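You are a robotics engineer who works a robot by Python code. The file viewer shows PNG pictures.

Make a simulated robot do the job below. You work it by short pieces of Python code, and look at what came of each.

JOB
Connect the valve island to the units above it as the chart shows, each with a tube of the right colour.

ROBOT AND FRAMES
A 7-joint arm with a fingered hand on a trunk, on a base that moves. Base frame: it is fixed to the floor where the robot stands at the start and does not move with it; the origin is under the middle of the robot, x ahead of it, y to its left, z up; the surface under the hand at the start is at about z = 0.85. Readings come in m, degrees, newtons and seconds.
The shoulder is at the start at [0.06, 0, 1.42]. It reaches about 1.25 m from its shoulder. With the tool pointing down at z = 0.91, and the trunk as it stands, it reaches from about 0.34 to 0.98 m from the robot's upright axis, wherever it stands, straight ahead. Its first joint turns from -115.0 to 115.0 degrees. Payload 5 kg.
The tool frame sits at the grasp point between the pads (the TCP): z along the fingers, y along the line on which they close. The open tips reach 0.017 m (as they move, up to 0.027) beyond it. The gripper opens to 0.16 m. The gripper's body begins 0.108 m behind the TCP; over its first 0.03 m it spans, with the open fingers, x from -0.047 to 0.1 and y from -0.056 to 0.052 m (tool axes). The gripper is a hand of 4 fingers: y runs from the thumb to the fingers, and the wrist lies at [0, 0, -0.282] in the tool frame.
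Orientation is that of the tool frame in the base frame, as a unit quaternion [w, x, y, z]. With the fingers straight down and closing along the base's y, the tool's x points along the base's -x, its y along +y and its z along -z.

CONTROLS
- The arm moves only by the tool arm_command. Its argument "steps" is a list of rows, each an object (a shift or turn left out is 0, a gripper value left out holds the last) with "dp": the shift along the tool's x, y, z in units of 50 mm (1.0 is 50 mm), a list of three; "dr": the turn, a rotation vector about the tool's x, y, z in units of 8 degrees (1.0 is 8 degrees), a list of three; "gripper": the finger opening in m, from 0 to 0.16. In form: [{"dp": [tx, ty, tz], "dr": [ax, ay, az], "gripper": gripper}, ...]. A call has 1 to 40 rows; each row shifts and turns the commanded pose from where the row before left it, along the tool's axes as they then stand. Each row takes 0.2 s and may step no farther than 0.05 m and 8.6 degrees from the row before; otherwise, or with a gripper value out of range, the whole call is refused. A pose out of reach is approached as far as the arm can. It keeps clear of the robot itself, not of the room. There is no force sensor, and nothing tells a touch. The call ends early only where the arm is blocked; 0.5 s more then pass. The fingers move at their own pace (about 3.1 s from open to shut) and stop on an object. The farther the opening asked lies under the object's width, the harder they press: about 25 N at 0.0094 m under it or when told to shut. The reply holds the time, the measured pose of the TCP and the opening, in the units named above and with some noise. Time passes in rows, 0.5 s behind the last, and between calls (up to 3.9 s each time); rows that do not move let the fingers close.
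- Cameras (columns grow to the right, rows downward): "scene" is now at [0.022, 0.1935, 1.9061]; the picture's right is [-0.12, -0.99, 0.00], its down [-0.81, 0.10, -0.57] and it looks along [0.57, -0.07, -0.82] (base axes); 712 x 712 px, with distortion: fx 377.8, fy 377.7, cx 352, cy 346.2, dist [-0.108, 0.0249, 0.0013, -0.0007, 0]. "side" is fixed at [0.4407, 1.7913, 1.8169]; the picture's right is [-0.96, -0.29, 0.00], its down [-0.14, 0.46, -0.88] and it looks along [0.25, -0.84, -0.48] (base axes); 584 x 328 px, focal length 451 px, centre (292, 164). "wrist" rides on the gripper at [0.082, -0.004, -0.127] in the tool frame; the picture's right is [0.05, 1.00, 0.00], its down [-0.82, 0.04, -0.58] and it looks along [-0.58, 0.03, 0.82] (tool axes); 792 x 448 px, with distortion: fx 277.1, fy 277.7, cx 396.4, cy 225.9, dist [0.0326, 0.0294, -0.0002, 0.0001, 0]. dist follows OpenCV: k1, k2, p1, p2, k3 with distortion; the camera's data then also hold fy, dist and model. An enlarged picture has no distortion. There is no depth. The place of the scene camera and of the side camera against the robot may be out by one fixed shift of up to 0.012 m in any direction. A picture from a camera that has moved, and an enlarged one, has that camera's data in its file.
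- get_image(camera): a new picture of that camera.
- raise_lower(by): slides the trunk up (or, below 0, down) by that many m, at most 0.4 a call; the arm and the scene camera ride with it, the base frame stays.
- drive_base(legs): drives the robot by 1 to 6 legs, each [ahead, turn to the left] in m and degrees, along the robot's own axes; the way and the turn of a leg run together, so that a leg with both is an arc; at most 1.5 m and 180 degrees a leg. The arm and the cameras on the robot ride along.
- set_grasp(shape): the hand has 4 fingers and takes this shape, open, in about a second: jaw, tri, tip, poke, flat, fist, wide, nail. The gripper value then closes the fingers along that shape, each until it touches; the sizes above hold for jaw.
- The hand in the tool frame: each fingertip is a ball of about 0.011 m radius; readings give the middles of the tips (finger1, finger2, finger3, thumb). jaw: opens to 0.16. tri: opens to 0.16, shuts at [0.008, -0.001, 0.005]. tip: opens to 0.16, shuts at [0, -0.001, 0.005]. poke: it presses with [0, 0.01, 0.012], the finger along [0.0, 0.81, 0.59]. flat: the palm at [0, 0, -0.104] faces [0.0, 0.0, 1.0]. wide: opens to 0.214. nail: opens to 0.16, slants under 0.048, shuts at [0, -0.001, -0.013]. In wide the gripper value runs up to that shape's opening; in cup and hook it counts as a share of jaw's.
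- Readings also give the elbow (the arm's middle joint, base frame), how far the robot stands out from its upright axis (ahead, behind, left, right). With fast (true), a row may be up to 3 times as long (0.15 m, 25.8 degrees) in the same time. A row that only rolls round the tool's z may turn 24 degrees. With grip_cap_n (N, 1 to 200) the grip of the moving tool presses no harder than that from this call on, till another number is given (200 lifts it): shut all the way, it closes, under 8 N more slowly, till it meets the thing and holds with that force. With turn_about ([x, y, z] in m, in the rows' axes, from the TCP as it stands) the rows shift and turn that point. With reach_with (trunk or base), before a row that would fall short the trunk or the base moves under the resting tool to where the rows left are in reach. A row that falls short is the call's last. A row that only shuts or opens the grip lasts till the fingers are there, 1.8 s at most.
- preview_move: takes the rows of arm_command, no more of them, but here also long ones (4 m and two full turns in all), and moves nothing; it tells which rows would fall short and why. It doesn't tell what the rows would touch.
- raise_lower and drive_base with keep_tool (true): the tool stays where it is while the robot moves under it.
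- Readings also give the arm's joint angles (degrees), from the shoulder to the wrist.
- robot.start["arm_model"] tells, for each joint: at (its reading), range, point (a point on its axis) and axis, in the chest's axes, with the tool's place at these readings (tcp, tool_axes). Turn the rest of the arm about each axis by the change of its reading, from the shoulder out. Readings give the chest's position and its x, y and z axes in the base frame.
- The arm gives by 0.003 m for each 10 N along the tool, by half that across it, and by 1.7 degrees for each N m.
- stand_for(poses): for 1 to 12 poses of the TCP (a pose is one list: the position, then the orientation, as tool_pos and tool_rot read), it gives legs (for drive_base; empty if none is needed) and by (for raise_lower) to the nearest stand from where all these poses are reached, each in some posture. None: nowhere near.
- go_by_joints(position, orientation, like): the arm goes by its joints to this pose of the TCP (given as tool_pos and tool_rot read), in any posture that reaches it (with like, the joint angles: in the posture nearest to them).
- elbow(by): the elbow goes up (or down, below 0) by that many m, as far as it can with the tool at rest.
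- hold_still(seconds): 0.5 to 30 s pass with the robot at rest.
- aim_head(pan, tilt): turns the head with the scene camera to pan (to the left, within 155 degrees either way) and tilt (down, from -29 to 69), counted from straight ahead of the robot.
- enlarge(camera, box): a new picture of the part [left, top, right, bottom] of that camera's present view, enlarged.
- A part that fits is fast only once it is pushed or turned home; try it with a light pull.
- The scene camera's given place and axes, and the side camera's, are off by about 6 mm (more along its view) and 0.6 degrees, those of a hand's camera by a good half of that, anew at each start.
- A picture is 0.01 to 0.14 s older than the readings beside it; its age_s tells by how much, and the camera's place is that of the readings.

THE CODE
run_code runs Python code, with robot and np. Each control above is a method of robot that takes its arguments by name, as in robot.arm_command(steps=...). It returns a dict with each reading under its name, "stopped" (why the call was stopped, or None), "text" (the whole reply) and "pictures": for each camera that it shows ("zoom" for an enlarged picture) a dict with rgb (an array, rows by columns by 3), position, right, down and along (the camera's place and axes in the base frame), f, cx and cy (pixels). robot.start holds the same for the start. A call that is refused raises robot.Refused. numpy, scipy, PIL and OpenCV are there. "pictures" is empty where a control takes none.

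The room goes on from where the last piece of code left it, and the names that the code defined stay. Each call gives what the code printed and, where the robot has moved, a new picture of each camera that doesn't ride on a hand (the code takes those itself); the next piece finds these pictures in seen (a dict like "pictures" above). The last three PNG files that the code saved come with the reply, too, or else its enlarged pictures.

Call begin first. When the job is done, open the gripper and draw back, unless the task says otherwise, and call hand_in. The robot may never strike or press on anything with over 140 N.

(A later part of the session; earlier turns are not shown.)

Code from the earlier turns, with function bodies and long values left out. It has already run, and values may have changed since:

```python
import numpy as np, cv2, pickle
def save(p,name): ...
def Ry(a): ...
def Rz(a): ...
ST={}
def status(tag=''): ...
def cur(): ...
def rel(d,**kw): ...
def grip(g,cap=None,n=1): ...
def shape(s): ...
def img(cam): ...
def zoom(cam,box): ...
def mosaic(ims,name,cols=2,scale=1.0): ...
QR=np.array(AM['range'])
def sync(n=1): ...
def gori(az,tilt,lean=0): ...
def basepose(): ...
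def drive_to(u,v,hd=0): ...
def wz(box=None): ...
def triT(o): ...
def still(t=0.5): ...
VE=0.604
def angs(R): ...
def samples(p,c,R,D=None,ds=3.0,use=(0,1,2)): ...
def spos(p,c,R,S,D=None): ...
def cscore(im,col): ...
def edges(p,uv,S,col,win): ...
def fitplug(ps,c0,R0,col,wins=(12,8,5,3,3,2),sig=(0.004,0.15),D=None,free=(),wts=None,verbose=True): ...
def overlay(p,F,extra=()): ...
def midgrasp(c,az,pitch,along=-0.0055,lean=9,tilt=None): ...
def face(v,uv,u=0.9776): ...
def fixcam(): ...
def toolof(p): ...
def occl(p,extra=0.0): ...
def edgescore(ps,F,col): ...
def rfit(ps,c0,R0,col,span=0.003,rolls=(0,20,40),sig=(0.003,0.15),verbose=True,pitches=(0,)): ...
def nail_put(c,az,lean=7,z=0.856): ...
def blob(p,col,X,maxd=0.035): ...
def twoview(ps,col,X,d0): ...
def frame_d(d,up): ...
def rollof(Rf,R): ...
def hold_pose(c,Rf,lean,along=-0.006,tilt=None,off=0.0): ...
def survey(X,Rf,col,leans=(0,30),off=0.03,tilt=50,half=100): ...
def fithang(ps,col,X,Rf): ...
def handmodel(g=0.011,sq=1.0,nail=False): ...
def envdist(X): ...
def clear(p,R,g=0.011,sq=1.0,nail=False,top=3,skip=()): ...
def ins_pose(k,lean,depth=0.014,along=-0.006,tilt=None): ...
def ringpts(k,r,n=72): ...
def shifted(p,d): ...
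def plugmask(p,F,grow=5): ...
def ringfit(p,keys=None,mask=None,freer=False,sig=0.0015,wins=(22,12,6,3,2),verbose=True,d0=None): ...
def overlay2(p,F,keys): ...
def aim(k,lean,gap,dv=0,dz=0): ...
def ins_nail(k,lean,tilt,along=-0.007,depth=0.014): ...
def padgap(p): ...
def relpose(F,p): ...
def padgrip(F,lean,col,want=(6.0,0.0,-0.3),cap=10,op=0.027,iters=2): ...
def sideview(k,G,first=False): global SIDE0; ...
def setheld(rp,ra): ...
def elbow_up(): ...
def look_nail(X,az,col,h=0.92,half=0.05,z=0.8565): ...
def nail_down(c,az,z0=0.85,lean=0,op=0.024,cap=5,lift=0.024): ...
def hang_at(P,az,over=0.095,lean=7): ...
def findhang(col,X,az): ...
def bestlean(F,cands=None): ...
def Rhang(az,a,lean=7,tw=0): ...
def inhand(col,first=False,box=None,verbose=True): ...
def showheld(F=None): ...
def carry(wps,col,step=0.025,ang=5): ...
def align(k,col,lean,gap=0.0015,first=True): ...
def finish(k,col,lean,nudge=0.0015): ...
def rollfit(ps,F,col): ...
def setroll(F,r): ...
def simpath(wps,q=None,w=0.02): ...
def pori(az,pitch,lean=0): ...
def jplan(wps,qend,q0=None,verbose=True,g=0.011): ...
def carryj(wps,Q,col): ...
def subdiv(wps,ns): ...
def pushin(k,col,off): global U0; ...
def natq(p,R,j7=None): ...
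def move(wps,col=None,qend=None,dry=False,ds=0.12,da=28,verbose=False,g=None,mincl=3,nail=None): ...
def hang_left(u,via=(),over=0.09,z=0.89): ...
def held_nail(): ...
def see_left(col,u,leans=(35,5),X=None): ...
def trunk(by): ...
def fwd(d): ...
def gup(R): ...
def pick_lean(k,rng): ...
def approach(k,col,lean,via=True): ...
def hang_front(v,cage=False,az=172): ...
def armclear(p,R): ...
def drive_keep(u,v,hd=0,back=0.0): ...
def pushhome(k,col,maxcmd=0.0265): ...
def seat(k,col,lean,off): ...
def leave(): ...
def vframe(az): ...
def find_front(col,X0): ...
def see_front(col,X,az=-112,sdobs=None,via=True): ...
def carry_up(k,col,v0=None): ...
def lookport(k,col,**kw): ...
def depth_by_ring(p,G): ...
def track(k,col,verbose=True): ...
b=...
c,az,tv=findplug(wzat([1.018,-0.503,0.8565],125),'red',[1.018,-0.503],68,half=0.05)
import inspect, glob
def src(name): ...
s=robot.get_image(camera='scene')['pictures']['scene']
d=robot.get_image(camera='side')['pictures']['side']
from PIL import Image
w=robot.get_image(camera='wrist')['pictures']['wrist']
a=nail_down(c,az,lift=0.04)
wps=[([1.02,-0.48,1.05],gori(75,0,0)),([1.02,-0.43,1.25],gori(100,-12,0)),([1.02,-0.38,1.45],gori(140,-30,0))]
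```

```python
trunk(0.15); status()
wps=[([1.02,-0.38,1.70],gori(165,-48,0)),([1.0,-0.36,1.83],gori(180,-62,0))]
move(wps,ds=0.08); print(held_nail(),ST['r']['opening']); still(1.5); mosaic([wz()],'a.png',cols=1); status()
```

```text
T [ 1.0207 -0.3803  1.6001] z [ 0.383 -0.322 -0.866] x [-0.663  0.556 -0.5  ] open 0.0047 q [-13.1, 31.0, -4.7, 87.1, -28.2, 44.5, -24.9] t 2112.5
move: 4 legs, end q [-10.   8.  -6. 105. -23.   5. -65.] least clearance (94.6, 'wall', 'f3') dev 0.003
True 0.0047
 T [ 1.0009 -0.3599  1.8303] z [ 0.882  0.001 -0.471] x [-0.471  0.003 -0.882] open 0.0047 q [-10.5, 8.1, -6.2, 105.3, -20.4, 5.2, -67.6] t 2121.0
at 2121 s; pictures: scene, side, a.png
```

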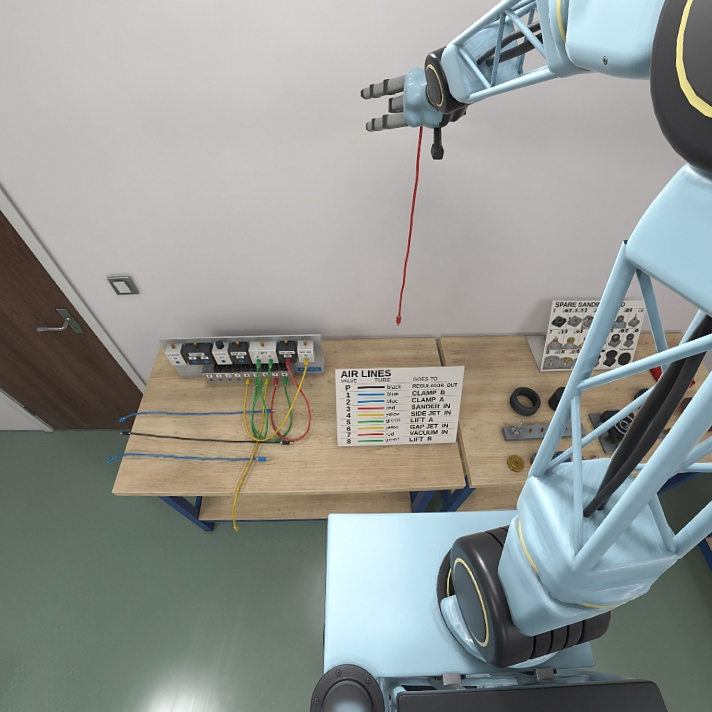

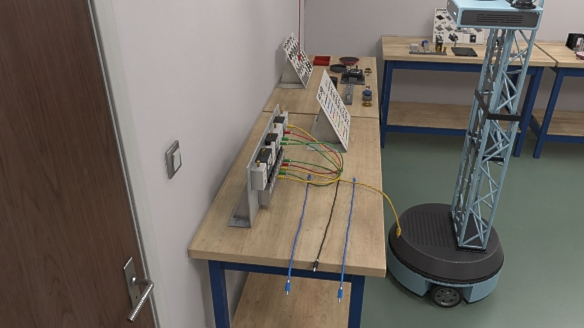

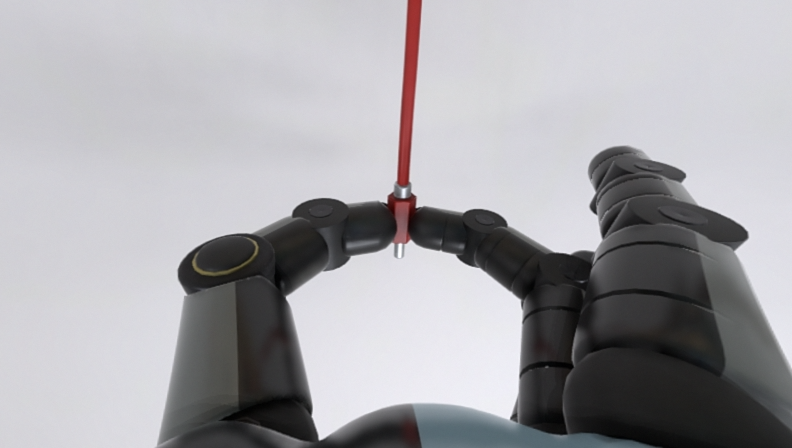

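```python
wps=[([0.88,-0.20,1.83],gori(195,-60,0)),([0.72,0.02,1.80],gori(215,-52,0)),([0.66,0.12,1.76],gori(220,-45,0))]
move(wps,ds=0.08,verbose=False); print(held_nail(),ST['r']['opening']); status()
drive_keep(0.02,0.29,0,back=0.10); print(held_nail(),ST['r']['opening']); still(1.0); mosaic([wz()],'a.png',cols=1); status()
```

```text
move: 9 legs, end q [-53.   1.   0. 114. -22.  22. -62.] least clearance (99,) dev 0.001
True 0.0047
 T [0.6605 0.1182 1.7594] z [ 0.543  0.455 -0.706] x [-0.54  -0.454 -0.709] open 0.0047 q [-45.6, 1.3, 7.4, 113.7, -22.4, 21.9, -61.2] t 2135.8
(array([ 0.0402, -0.3856,  1.6158]), np.float64(91.62656702404435)) [0.6639 0.1166 1.7605] [  32.   11.  -30.  104.   26.   24. -117.]
(array([ 0.0314, -0.0139,  1.6146]), np.float64(91.36468919723251)) [0.666  0.1184 1.7595] [  57.    1.  -41.  114.   51.   42. -168.]
(array([ 0.0315, -0.0137,  1.6148]), np.float64(-1.5308301349833509)) [0.6694 0.1056 1.7595] [   8.   -7.    9.  122.   50.   38. -162.]
True 0.0049
 T [0.6692 0.1059 1.7612] z [ 0.553  0.443 -0.706] x [-0.554 -0.438 -0.708] open 0.0049 q [8.4, -6.6, 8.8, 121.9, 49.5, 37.6, -162.3] t 2176.2
at 2176 s; pictures: scene, side, a.png
```

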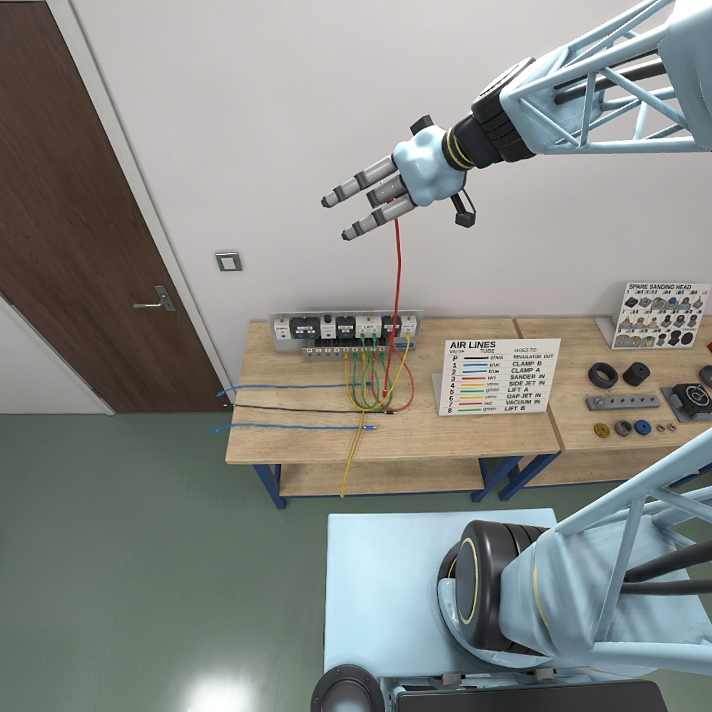

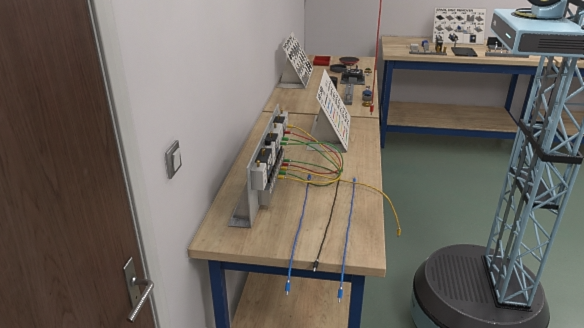

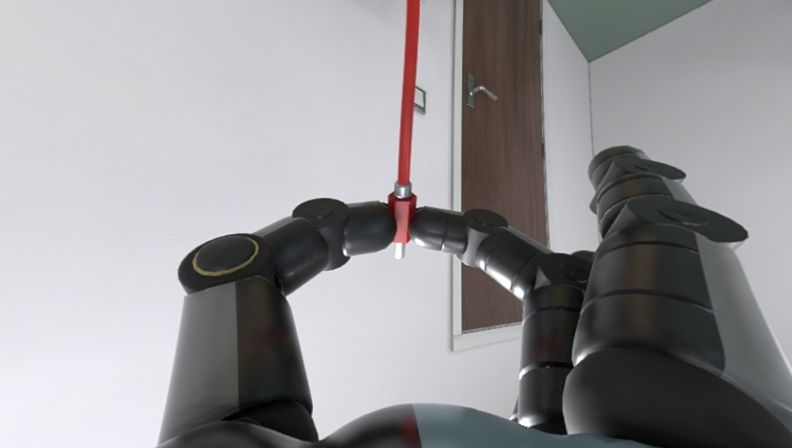

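```python
s=img('scene'); d=img('side'); X,e=triT([(s,np.array([387.,395])),(d,np.array([374.,108]))]); print(X,e)
print(QR)
print(natq(np.array([0.61,0.69,0.86]),gori(270,0,-7),j7=-130))
```

```text
[0.6205 0.0731 1.1704] [0.0043, 0.0043]
[[-112.  112.]
 [ -18.  155.]
 [-147.  147.]
 [   2.  147.]
 [-164.  164.]
 [-115.  115.]
 [-172.  172.]]
[ -57.2064  114.4416   -2.5406   10.2999   -4.553    49.4204 -120.4559]
at 2176 s; pictures: none, as the robot has not moved
```

```python
trunk(-0.22); status()
wps=[([0.655,0.17,1.47],gori(228,-30,0)),([0.635,0.29,1.33],gori(245,-20,0)),([0.615,0.43,1.14],gori(262,-10,0)),([0.61,0.54,0.95],gori(270,0,-7))]
qe=natq(*[np.array(x) for x in wps[-1]],j7=-130)
move(wps,dry=True,verbose=True,qend=qe)
move(wps,ds=0.08,qend=qe); print(held_nail(),ST['r']['opening']); still(1.0); mosaic([wz()],'a.png',cols=1); status()
```

```text
T [0.6683 0.1051 1.5403] z [ 0.553  0.443 -0.706] x [-0.554 -0.438 -0.708] open 0.0049 q [8.8, -6.5, 9.1, 122.0, 49.8, 37.5, -162.6] t 2180.0
[0.655 0.17  1.47 ] [  -6.    1.    6.  118.   28.   40. -146.] err 0.0000 dev 0.002 1 deg (99,)
[0.645 0.23  1.4  ] [ -14.    8.    4.  118.   25.   37. -147.] err 0.0000 dev 0.002 0 deg (99,)
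[0.635 0.29  1.33 ] [ -21.   16.    4.  116.   21.   35. -147.] err 0.0000 dev 0.002 0 deg (99,)
[0.625 0.36  1.235] [ -29.   27.    4.  112.   16.   31. -145.] err 0.0000 dev 0.003 0 deg (99,)
[0.615 0.43  1.14 ] [ -36.   39.    4.  105.    9.   30. -142.] err 0.0000 dev 0.003 0 deg (99,)
[0.612 0.485 1.045] [ -45.   50.    1.   98.    1.   26. -133.] err 0.0000 dev 0.002 0 deg (99,)
[0.61 0.54 0.95] [ -52.   62.   -3.   87.   -7.   27. -125.] err 0.0000 dev 0.002 0 deg (76.7, 'top', 'f2n')
move: 7 legs, end q [ -52.   62.   -3.   87.   -7.   27. -125.] least clearance (82.9, 'top', 'f1') dev 0.003
move: 11 legs, end q [ -52.   62.   -2.   87.   -7.   27. -124.] least clearance (82.9, 'top', 'f1') dev 0.001
True 0.0051
 T [0.61   0.5397 0.9498] z [ 0.12   0.001 -0.993] x [-0.005 -1.    -0.001] open 0.0051 q [-52.6, 61.4, -3.3, 86.9, -5.3, 27.4, -125.5] t 2196.6
at 2197 s; pictures: scene, side, a.png
```

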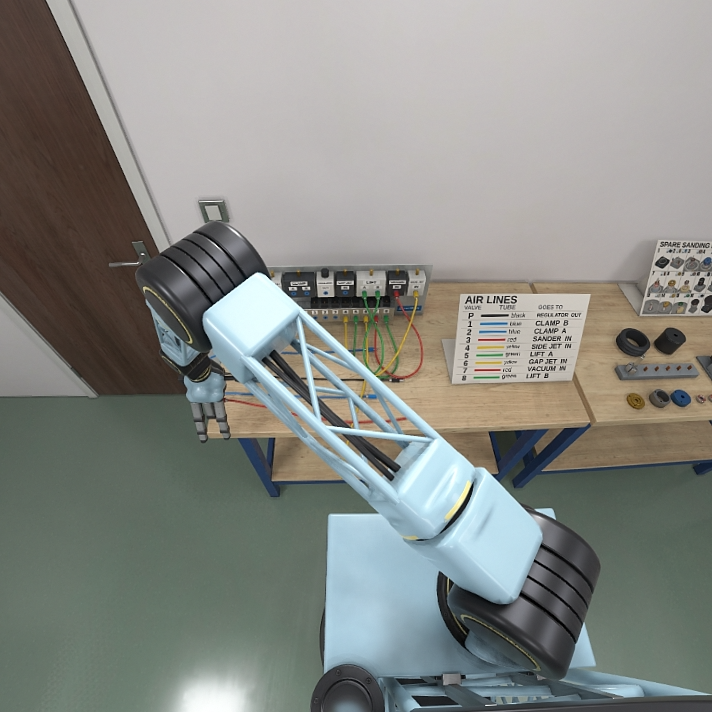

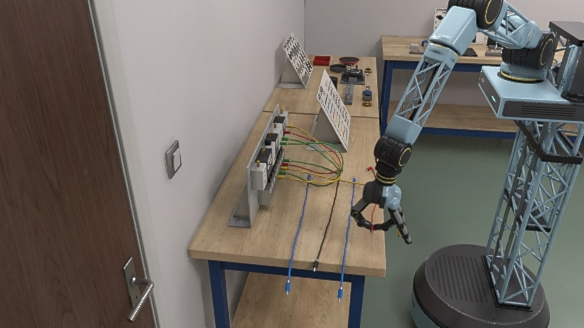

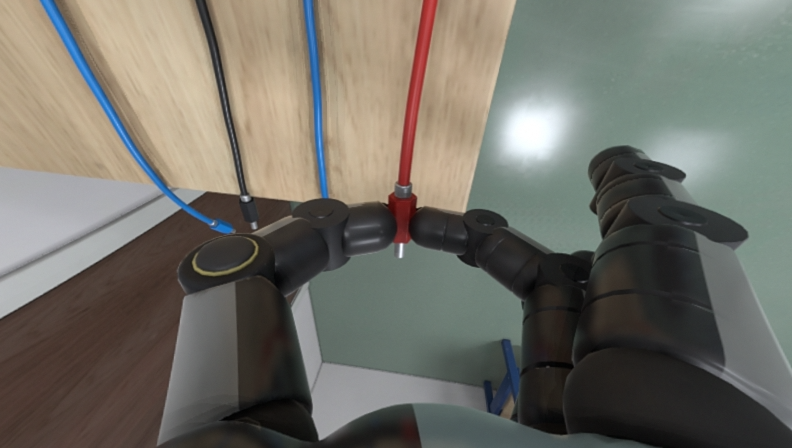

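```python
def hang_left_rev(u,over=0.09,z=0.89):
    R=gori(270,0,-7); w=[([u,VE+0.02,z],R),([u,VE+over+0.004,0.862],R),([u,VE+over-0.005,0.82],Rz(90)@Ry(15)@Rz(-90)@R)]
    move(w,ds=0.05,qend=natq(np.array(w[-1][0]),w[-1][1],j7=-120)); a=wz()
    grip(0.012); grip(0.036); rel([0,0.01,0.08],step=0.012,soft=True); still(1.0)
    return a,wz()
a,b=hang_left_rev(0.618); mosaic([a,b],'a.png',cols=1); status()
save(zoom('side',[240,130,440,320]),'b.png')
```

```text
move: 7 legs, end q [ -59.  104.   -1.   10.  -14.   75. -119.] least clearance (27.7, 'top', 'f1') dev 0.015
Traceback (most recent call last):
  File "code199", line 6, in <module>
    a,b=hang_left_rev(0.618); mosaic([a,b],'a.png',cols=1); status()
        ~~~~~~~~~~~~~^^^^^^^
  File "code199", line 3, in hang_left_rev
    move(w,ds=0.05,qend=natq(np.array(w[-1][0]),w[-1][1],j7=-120)); a=wz()
    ~~~~^^^^^^^^^^^^^^^^^^^^^^^^^^^^^^^^^^^^^^^^^^^^^^^^^^^^^^^^^^
Refused: it found no way there; nothing moved
at 2205 s; pictures: scene, side
```

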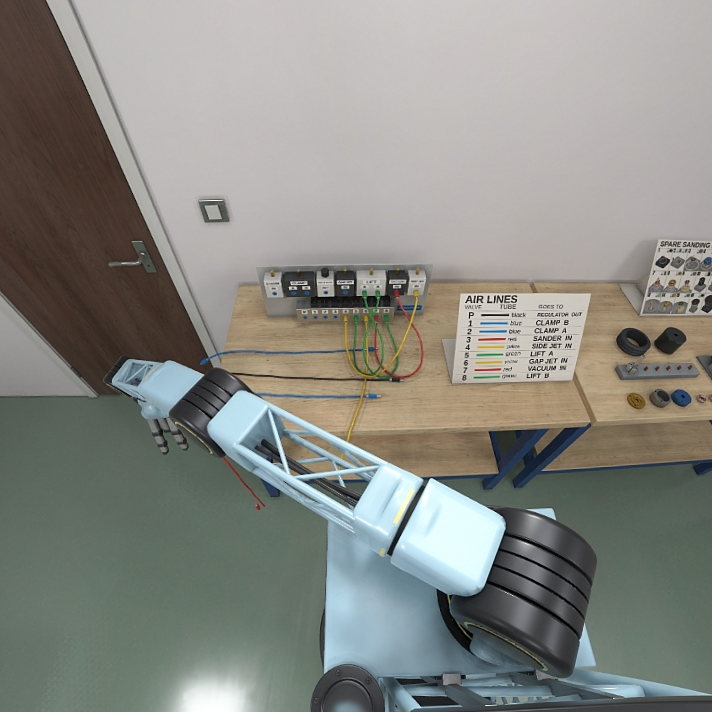

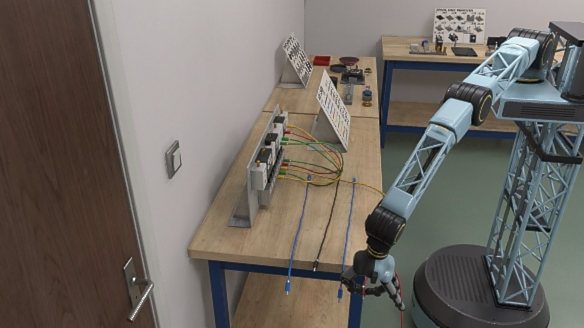

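```python
sync(); status(); print(held_nail()); mosaic([wz()],'a.png',cols=1); save(zoom('side',[300,200,460,328]),'b.png')
```

```text
T [0.627  0.7028 0.8344] z [ 0.126 -0.122 -0.984] x [ 0.013 -0.992  0.125] open 0.0051 q [-58.1, 92.4, -0.7, 31.3, -10.9, 58.7, -118.7] t 2210.0
True
at 2211 s; pictures: scene, side, a.png, b.png
```

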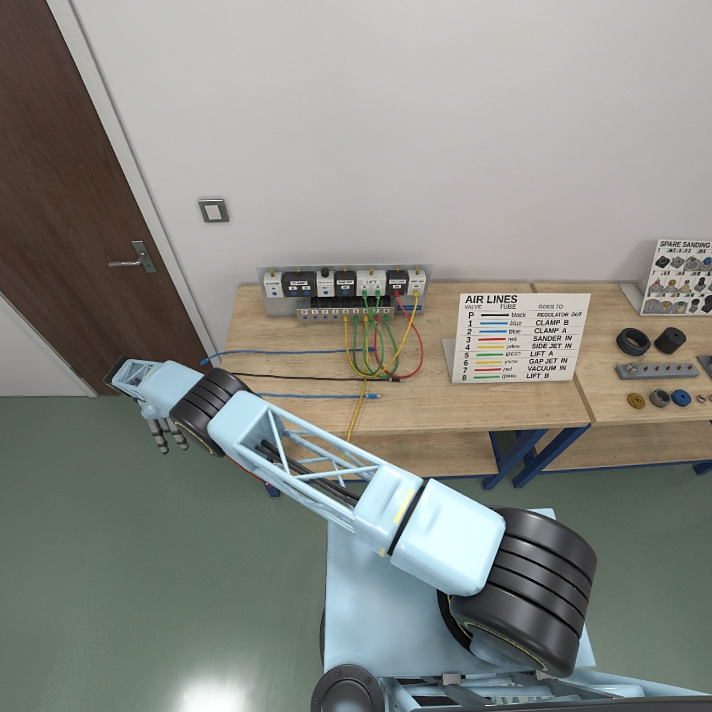

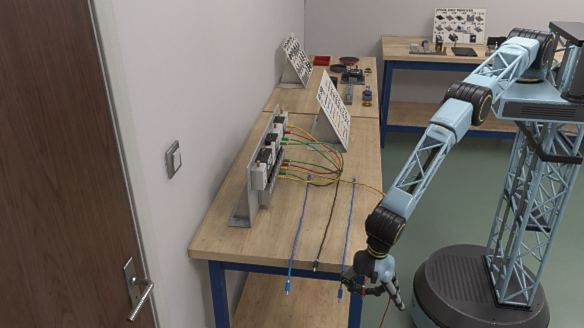

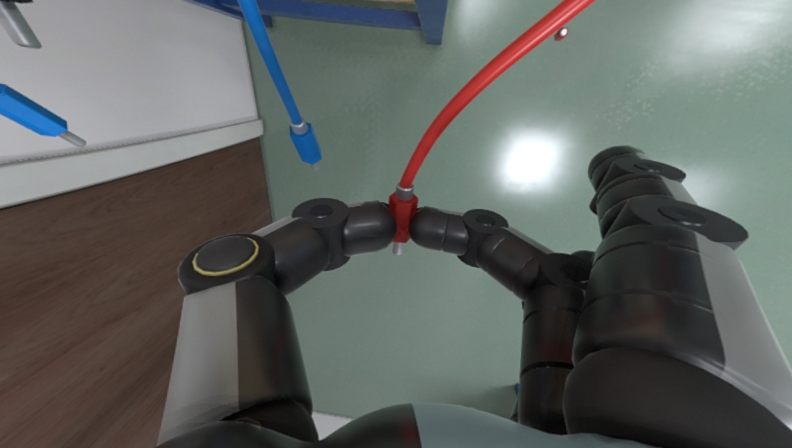

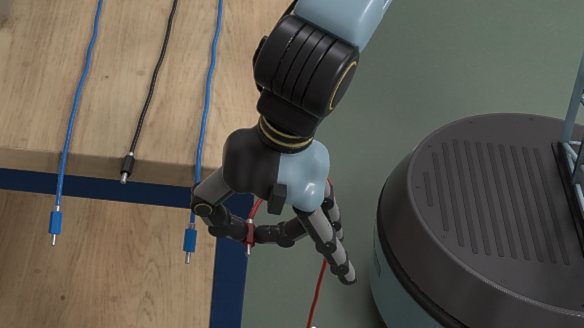

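```python
wps=[([0.58,0.69,0.93],gori(268,-8,-3)),([0.53,0.60,1.20],gori(250,-30,0)),([0.53,0.48,1.45],gori(235,-42,0)),([0.56,0.40,1.62],gori(225,-45,0))]
qe=natq(*[np.array(x) for x in wps[-1]],j7=-110)
move(wps,ds=0.08,qend=qe); print(held_nail(),ST['r']['opening']); still(2.0); mosaic([wz()],'a.png',cols=1); status()
```

```text
move: 13 legs, end q [ -28.   -8.   12.  113.   12.   31. -104.] least clearance (59.6, 'top', 'f1p') dev 0.005
True 0.0042
 T [0.5594 0.3994 1.6209] z [ 0.499  0.499 -0.709] x [-0.5   -0.503 -0.705] open 0.0043 q [-30.9, -8.3, 9.2, 113.1, 11.0, 30.9, -103.4] t 2236.6
at 2237 s; pictures: scene, side, a.png
```

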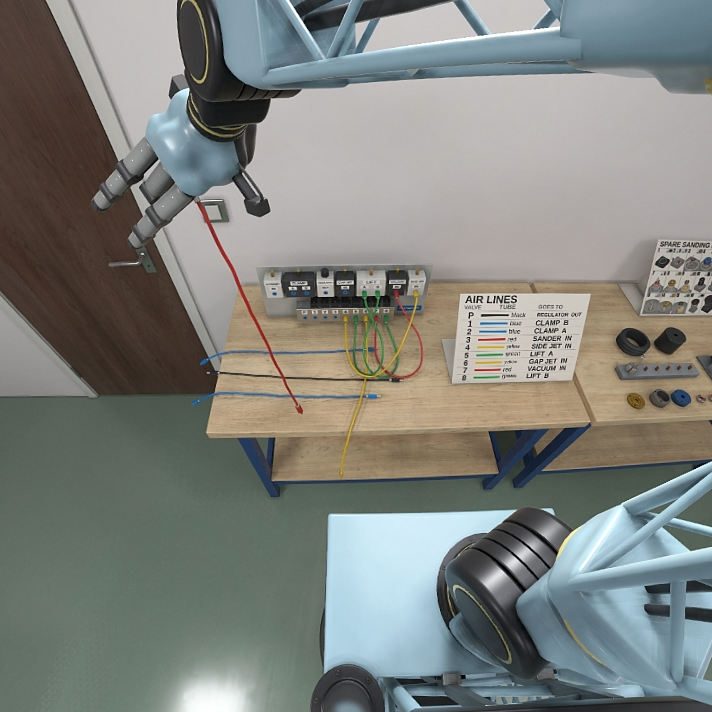

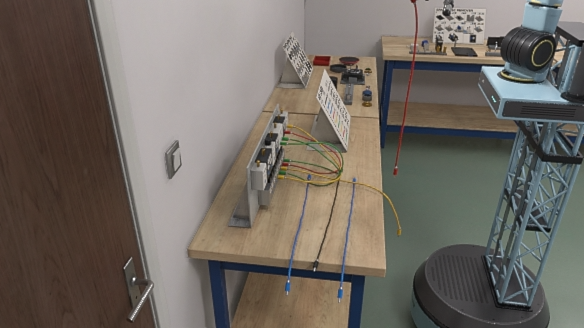

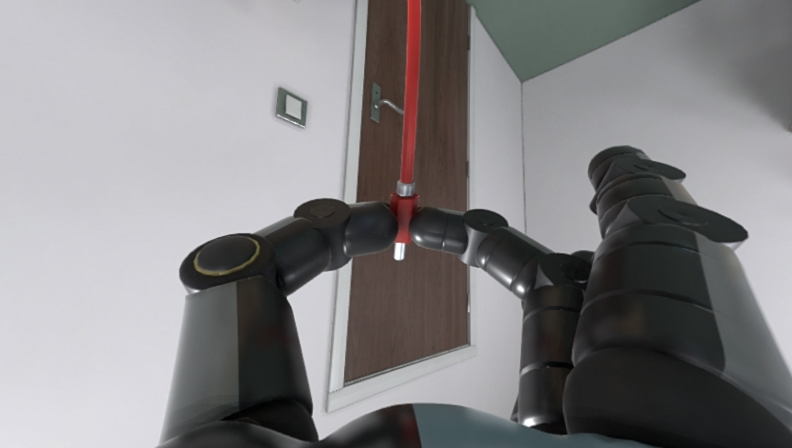

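```python
def xori(phi,zp=(0.6,0,-0.8)):
    x=np.array([0,-np.sin(np.radians(phi)),-np.cos(np.radians(phi))]); z=np.array(zp,float); z=z-x*(z@x); z/=np.linalg.norm(z); return np.c_[x,np.cross(z,x),z]
s=img('scene'); d=img('side'); X,e=triT([(s,np.array([300.,410])),(d,np.array([395.,172]))]); print(X,e,X-cur()[0])
wps=[([0.62,0.22,1.64],xori(25,(1,0,-0.3))),([0.68,0.02,1.62],xori(20,(1,0,-0.3)))]
move(wps,ds=0.08,qend=natq(np.array(wps[-1][0]),wps[-1][1],j7=-110)); trunk(-0.08); still(2.0); status()
s=img('scene'); d=img('side'); save(zoom('side',[280,60,440,220]),'a.png')
```

```text
[0.5368 0.3084 1.029 ] [0.006, 0.006] [-0.0232 -0.0916 -0.591 ]
OUT OF REACH [0.6    0.28   1.6333] [ -39.  -14.    4.  133.   69.  -27. -168.]
Traceback (most recent call last):
  File "code202", line 5, in <module>
    move(wps,ds=0.08,qend=natq(np.array(wps[-1][0]),wps[-1][1],j7=-110)); trunk(-0.08); still(2.0); status()
    ~~~~^^^^^^^^^^^^^^^^^^^^^^^^^^^^^^^^^^^^^^^^^^^^^^^^^^^^^^^^^^^^^^^^
Short
at 2241 s; pictures: none, as the robot has not moved
```

```python
wps=[([0.66,0.22,1.63],gori(228,-35,-5)),([0.725,0.09,1.61],gori(232,-25,-10))]
qe=natq(np.array(wps[-1][0]),wps[-1][1],j7=-130); move(wps,ds=0.08,qend=qe); trunk(-0.08); still(3.0); status()
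s=img('scene'); d=img('side'); save(zoom('side',[280,60,440,220]),'a.png')
```

```text
move: 5 legs, end q [  -6.    3.   -0.   97.   14.   57. -145.] least clearance (99,) dev 0.001
 T [0.7249 0.0901 1.5313] z [ 0.381  0.239 -0.893] x [-0.501 -0.758 -0.417] open 0.0041 q [-15.7, 2.7, -10.5, 96.6, 15.2, 57.7, -145.9] t 2257.8
at 2258 s; pictures: scene, side, a.png
```

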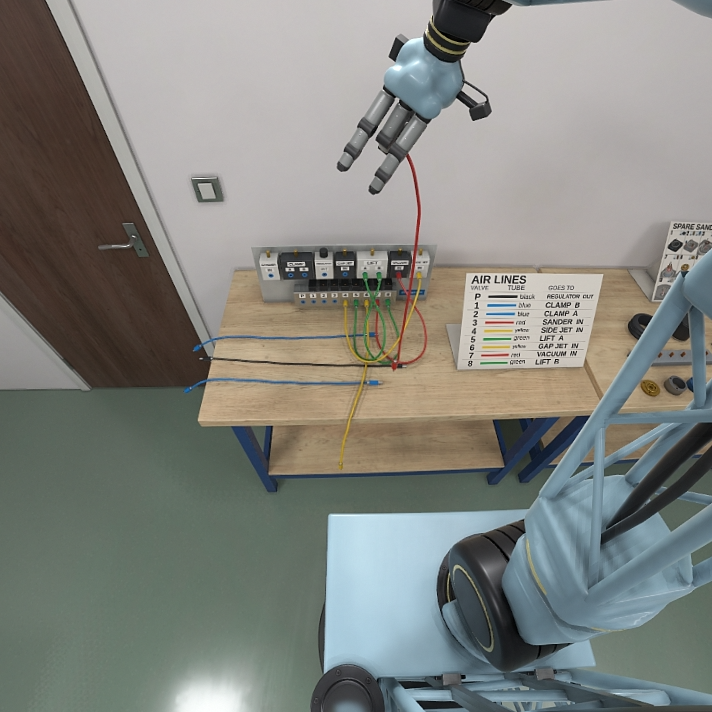

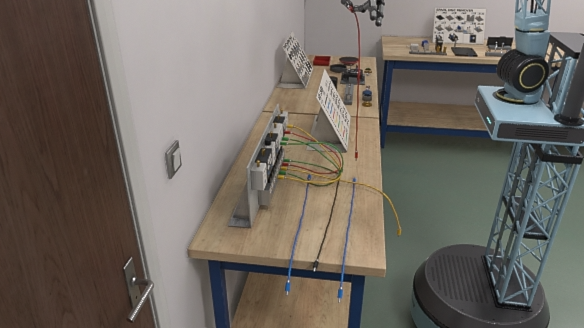

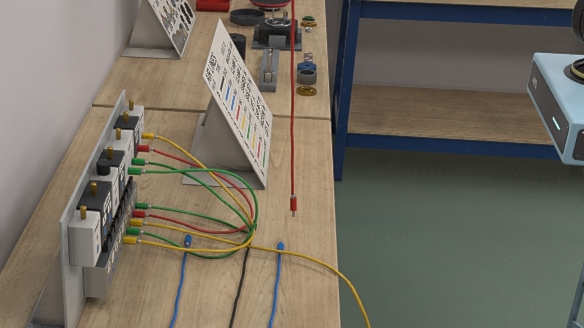

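```python
wps=[([0.735,0.13,1.44],gori(236,-25,-10)),([0.715,0.29,1.32],gori(255,-22,-7)),([0.685,0.45,1.15],gori(272,-15,-7)),([0.65,0.57,0.96],gori(276,0,-7)),([0.635,0.63,0.89],gori(274,0,-7))]
qe=natq(np.array(wps[-1][0]),wps[-1][1],j7=-130); move(wps,ds=0.08,qend=qe); still(2.0); status()
mosaic([wz()],'a.png',cols=1); save(zoom('side',[260,140,440,320]),'b.png')
```

```text
move: 13 legs, end q [ -54.   66.   -1.   71.   -6.   39. -127.] least clearance (17.1, 'top', 'f1') dev 0.001
 T [0.6349 0.63   0.8901] z [ 0.121  0.011 -0.993] x [ 0.075 -0.997 -0.002] open 0.0046 q [-53.2, 66.4, -0.1, 70.7, -8.0, 38.4, -126.6] t 2280.5
at 2280 s; pictures: scene, side, a.png, b.png
```

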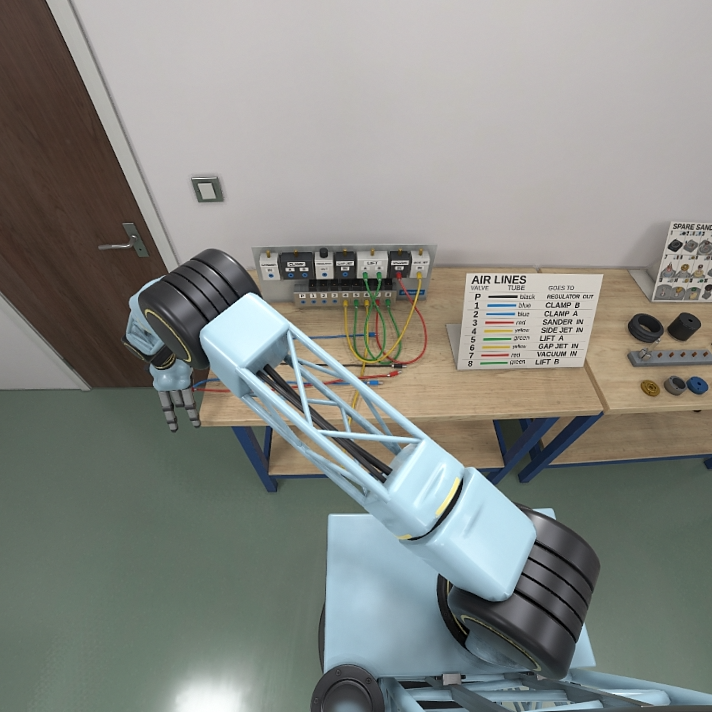

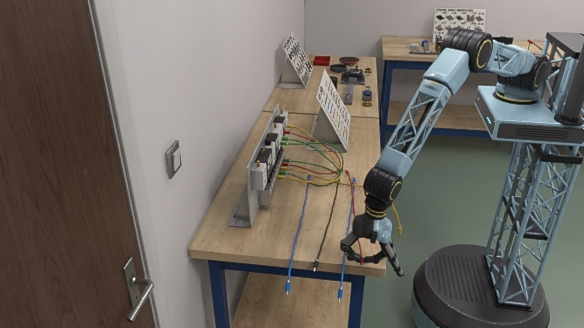

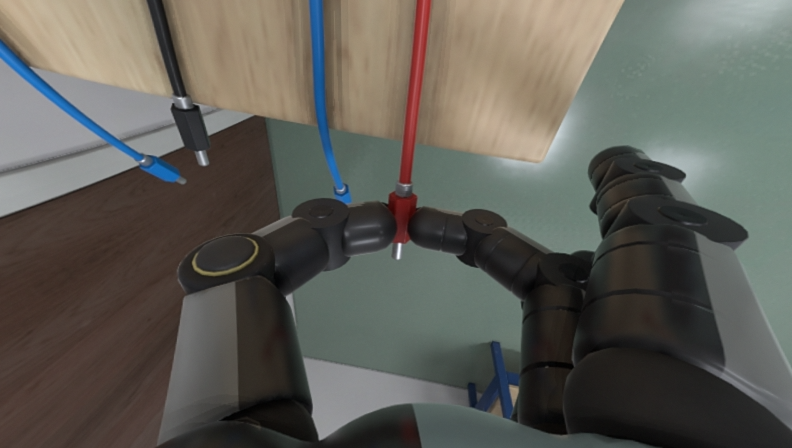

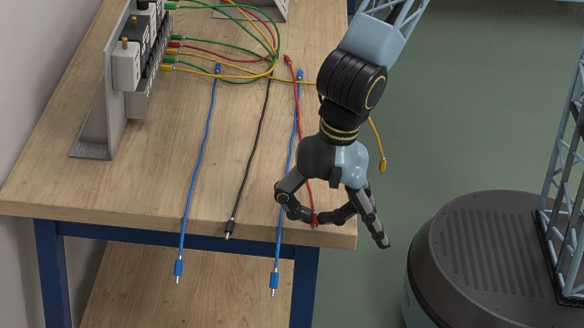

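```python
u=0.612; over=0.09; R=gori(274,0,-7)
w=[([u+0.003,VE+over+0.002,0.862],R),([u,VE+over-0.005,0.82],Rz(94)@Ry(15)@Rz(-94)@R)]
move(w,ds=0.05,qend=natq(np.array(w[-1][0]),w[-1][1],j7=-120)); still(1.0); a=wz(); save(zoom('side',[260,140,440,320]),'b.png'); mosaic([a],'a.png'); status()
```

```text
move: 3 legs, end q [ -61.   86.   -3.   37.  -13.   66. -120.] least clearance (14.6, 'top', 'f1') dev 0.005
 T [0.6115 0.6893 0.8199] z [ 0.134 -0.249 -0.959] x [ 0.066 -0.963  0.259] open 0.0041 q [-60.7, 86.9, -3.7, 35.6, -11.4, 66.4, -120.7] t 2285.2
at 2285 s; pictures: scene, side, b.png, a.png
```

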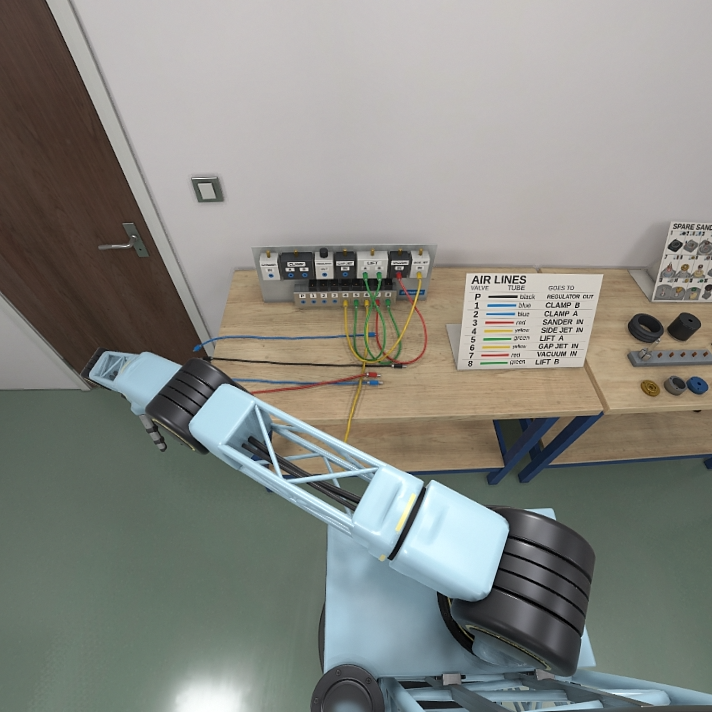

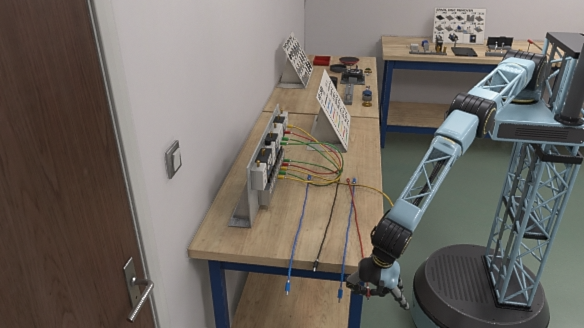

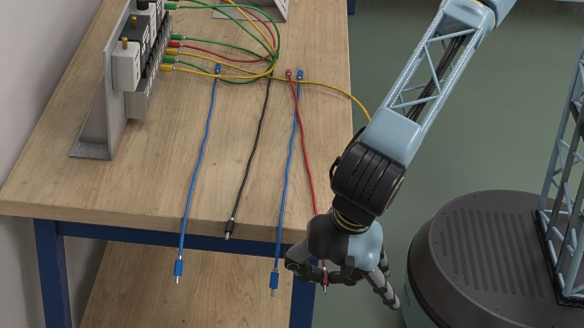

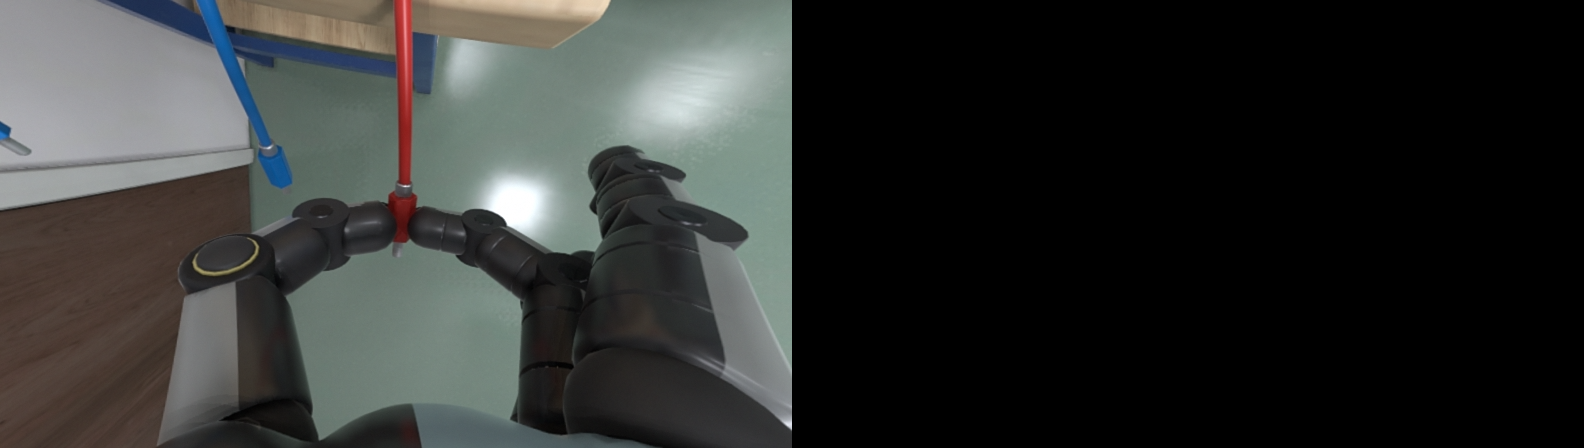

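```python
grip(0.012); grip(0.036); rel([0,0.01,0.09],step=0.012,soft=True); still(1.0); a=wz()
move([([0.58,0.66,1.05],gori(250,0,0)),([0.52,0.35,1.15],gori(150,0,0)),([0.50,0.10,1.15],gori(90,0,0))],qend=natq(np.array([0.5,0.1,1.15]),gori(90,0,0),j7=0))
trunk(0.15); print(basepose()); drive_to(0.01,0.29,0); status(); mosaic([a],'a.png',cols=1); save(zoom('side',[260,140,440,320]),'b.png')
```

```text
move: 9 legs, end q [-18.  11.  -1. 136.   1.  32.  15.] least clearance (99,) dev 0.004
(array([ 0.0308, -0.014 ,  1.4637]), np.float64(-1.5080769235915357))
(array([0.0022, 0.2864, 1.4639]), np.float64(2.576200608924165))
 T [0.4611 0.4341 1.3011] z [-0.001 -0.001 -1.   ] x [-0.067  0.998 -0.001] open 0.0329 q [-17.9, 11.1, -0.6, 136.0, 0.0, 33.0, 15.9] t 2318.1
at 2318 s; pictures: scene, side, a.png, b.png
```

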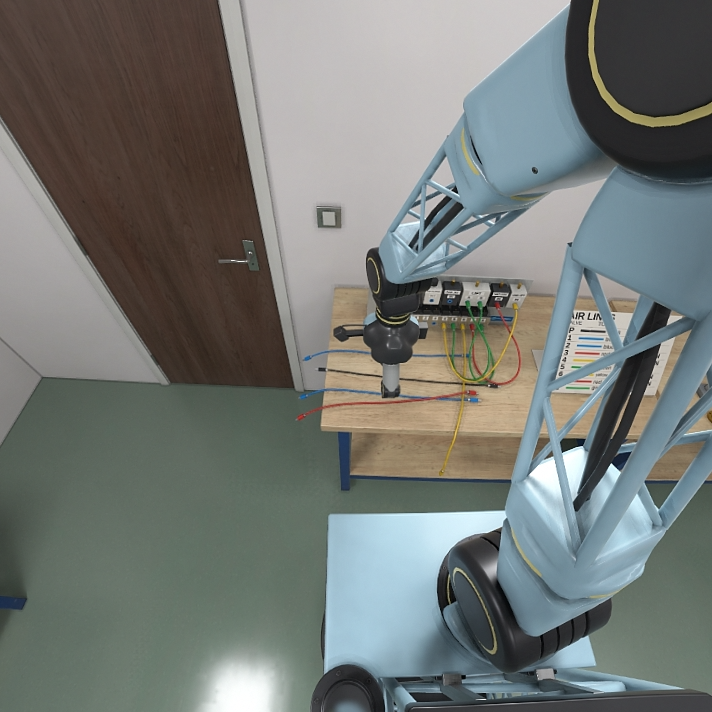

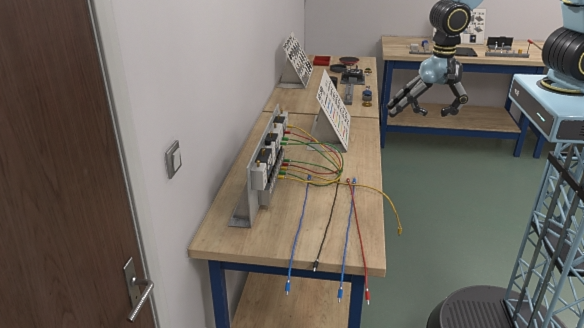

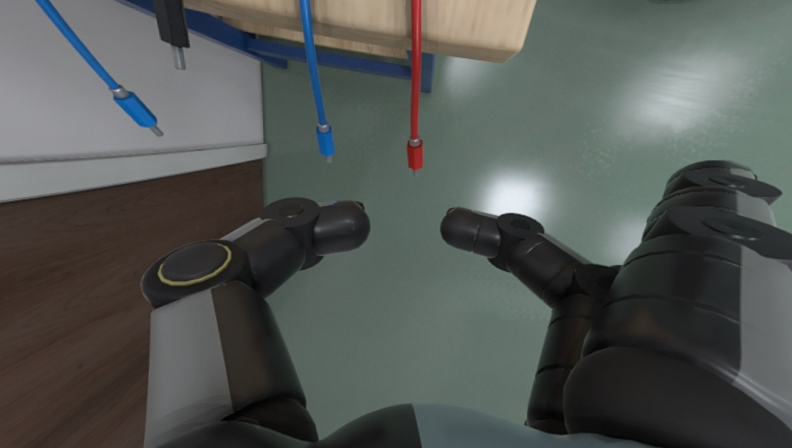

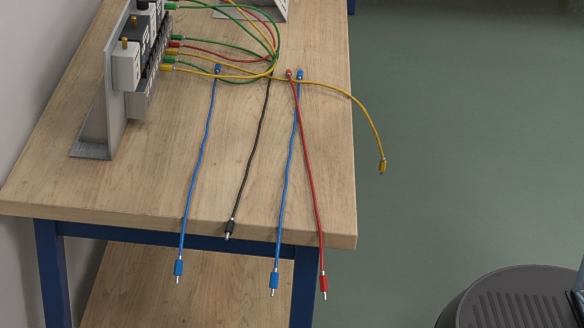

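```python
shape('tip'); grip(0.075,n=2)
F,ps=see_left('red',0.612,leans=(55,25)); l,cl=bestlean(F); print(F['c'],F['roll'],angs(F['R']))
```

```text
move: 5 legs, end q [-38.  68.  -1. 102.   2.  -6.  26.] least clearance (93.0, 'top', 'th') dev 0.003
first guess [0.6156 0.6759 0.7983]
twoview c [0.6125 0.678  0.8014] [0.0003, 0.0003] d [-0.1547  0.7629 -0.6277]
hang c [0.6126 0.6777 0.8018] az,pitch [100.8 -39.5] roll 28.3 n 414 374 [(28, 0.32), (28, 0.32), (28, 0.32), (-27, 0.3)]
roll by inner edges 27.0 (outline 28) peak/median 16.8
lean (3.0, 0, (20.2, 'top', 'f3p'))
[0.6126 0.6777 0.8018] 27.0 [100.8465 -39.4704 -24.4399]
at 2335 s; pictures: scene, side, a.png
```

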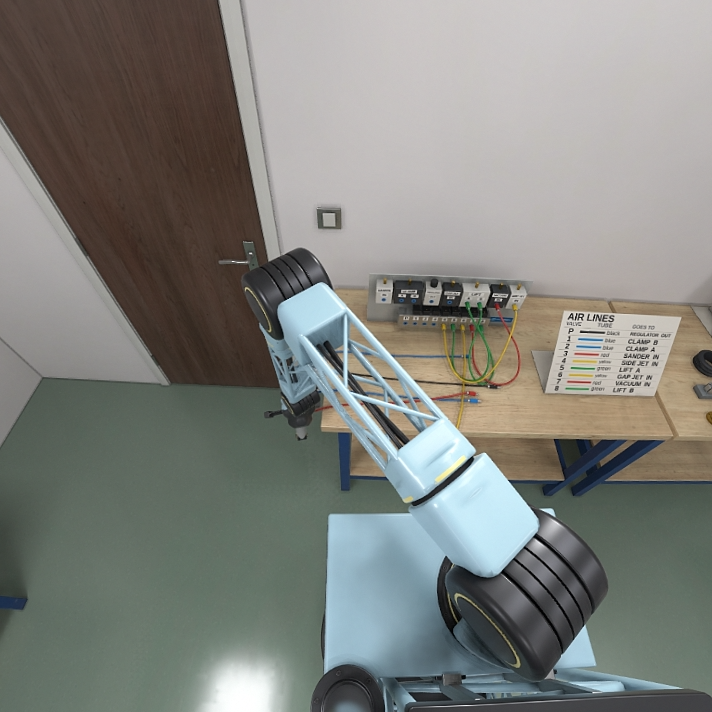

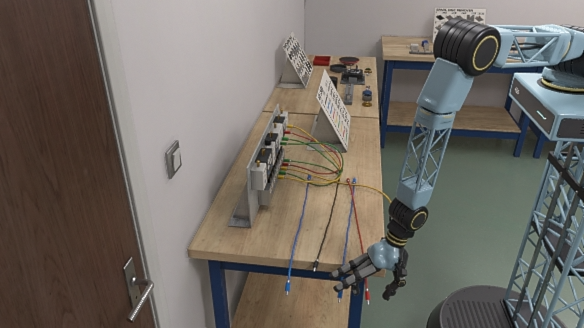

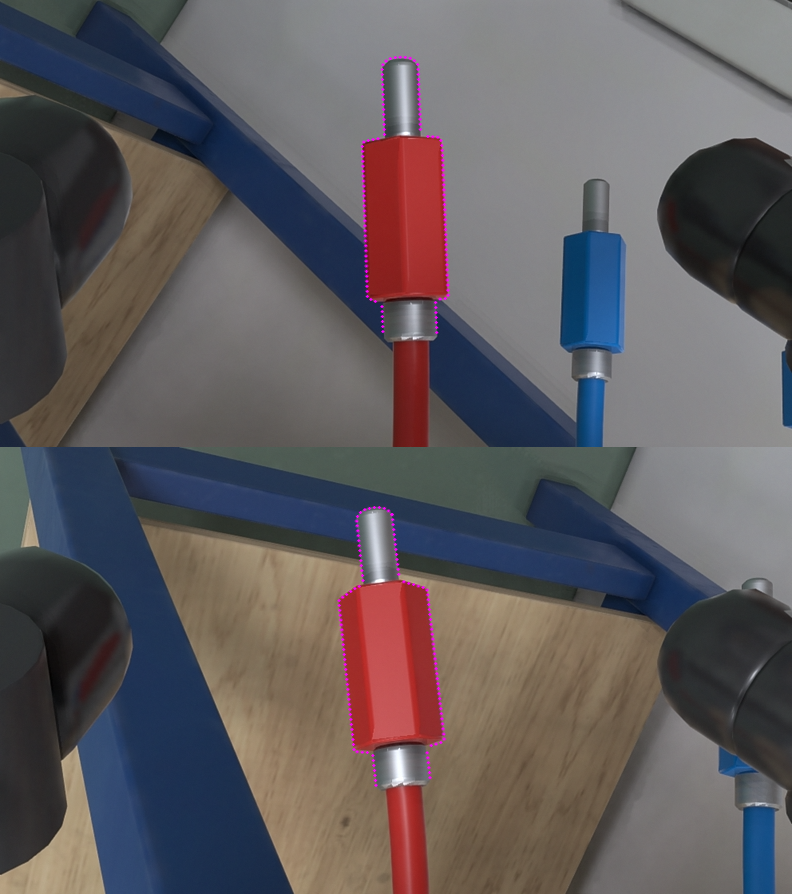

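```python
def tubeclear(p,R,P,g=0.027):
    nm,C,r=handmodel(g,0,False); X=np.array(p)+C@R.T; d=np.linalg.norm(X[:,None]-P[None],axis=2).min(1)-r; i=d.argmin(); return round(d[i]*1000-7,1),nm[i]
def edge_tube(u): return np.array([[u,v,z] for v,z in [(0.5,0.853),(0.55,0.853),(0.58,0.853),(0.604,0.853),(0.62,0.846),(0.635,0.836),(0.65,0.824),(0.665,0.81),(0.679,0.797),(0.69,0.787),(0.70,0.778)]])
for l_ in (3,63):
    p,R=hold_pose(F['c'],F['Rf'],l_); print(l_,clear(p,R,0.027,0),tubeclear(p,R,edge_tube(0.692)),natq(p,R).round(0))
```

```text
3 [(21.2, 'top', 'f3p'), (76.5, 'apron', 'f3p'), (88.8, 'leg', 'f3p')] (np.float64(5.9), 'f3p') [-16.  81.  13.  85.  14.  15.   1.]
63 [(-16.4, 'top', 'thp'), (43.7, 'apron', 'thp'), (43.7, 'leg', 'thp')] (np.float64(52.2), 'f2n') [-24.  83.   1. 102. -22. -43.  -5.]
at 2335 s; pictures: none, as the robot has not moved
```

```python
ims=padgrip(F,3.0,'red',cap=18); mosaic(ims,'a.png',cols=1); status()
```

```text
open pinch: plug at [ 8.4 -0.8  1.1] [  0.   -1.7 -30. ] two-view [ 6.2 -0.4  0.4] score 0.36
open pinch: plug at [ 5.3 -1.2 -0.6] [-0.  -1.9 29.9] two-view [ 5.  -1.  -0.6] score 0.37
open pinch: plug at [ 5.9 -0.1  0. ] [ -0.   -1.9 -30. ] two-view [5.5 0.8 0.2] score 0.37
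held (along,left,up) [5.2 0.2 0.5] yaw,pitch,roll [  2.4  -2.  -27.6] open 0.0093 sc 0.31 176/186
 T [0.6146 0.6737 0.8093] z [-0.104  0.255 -0.961] x [-0.103  0.959  0.266] open 0.0093 q [-12.0, 82.0, 18.2, 85.0, -7.7, 14.9, 18.3] t 2341.9
at 2342 s; pictures: scene, side, a.png
```

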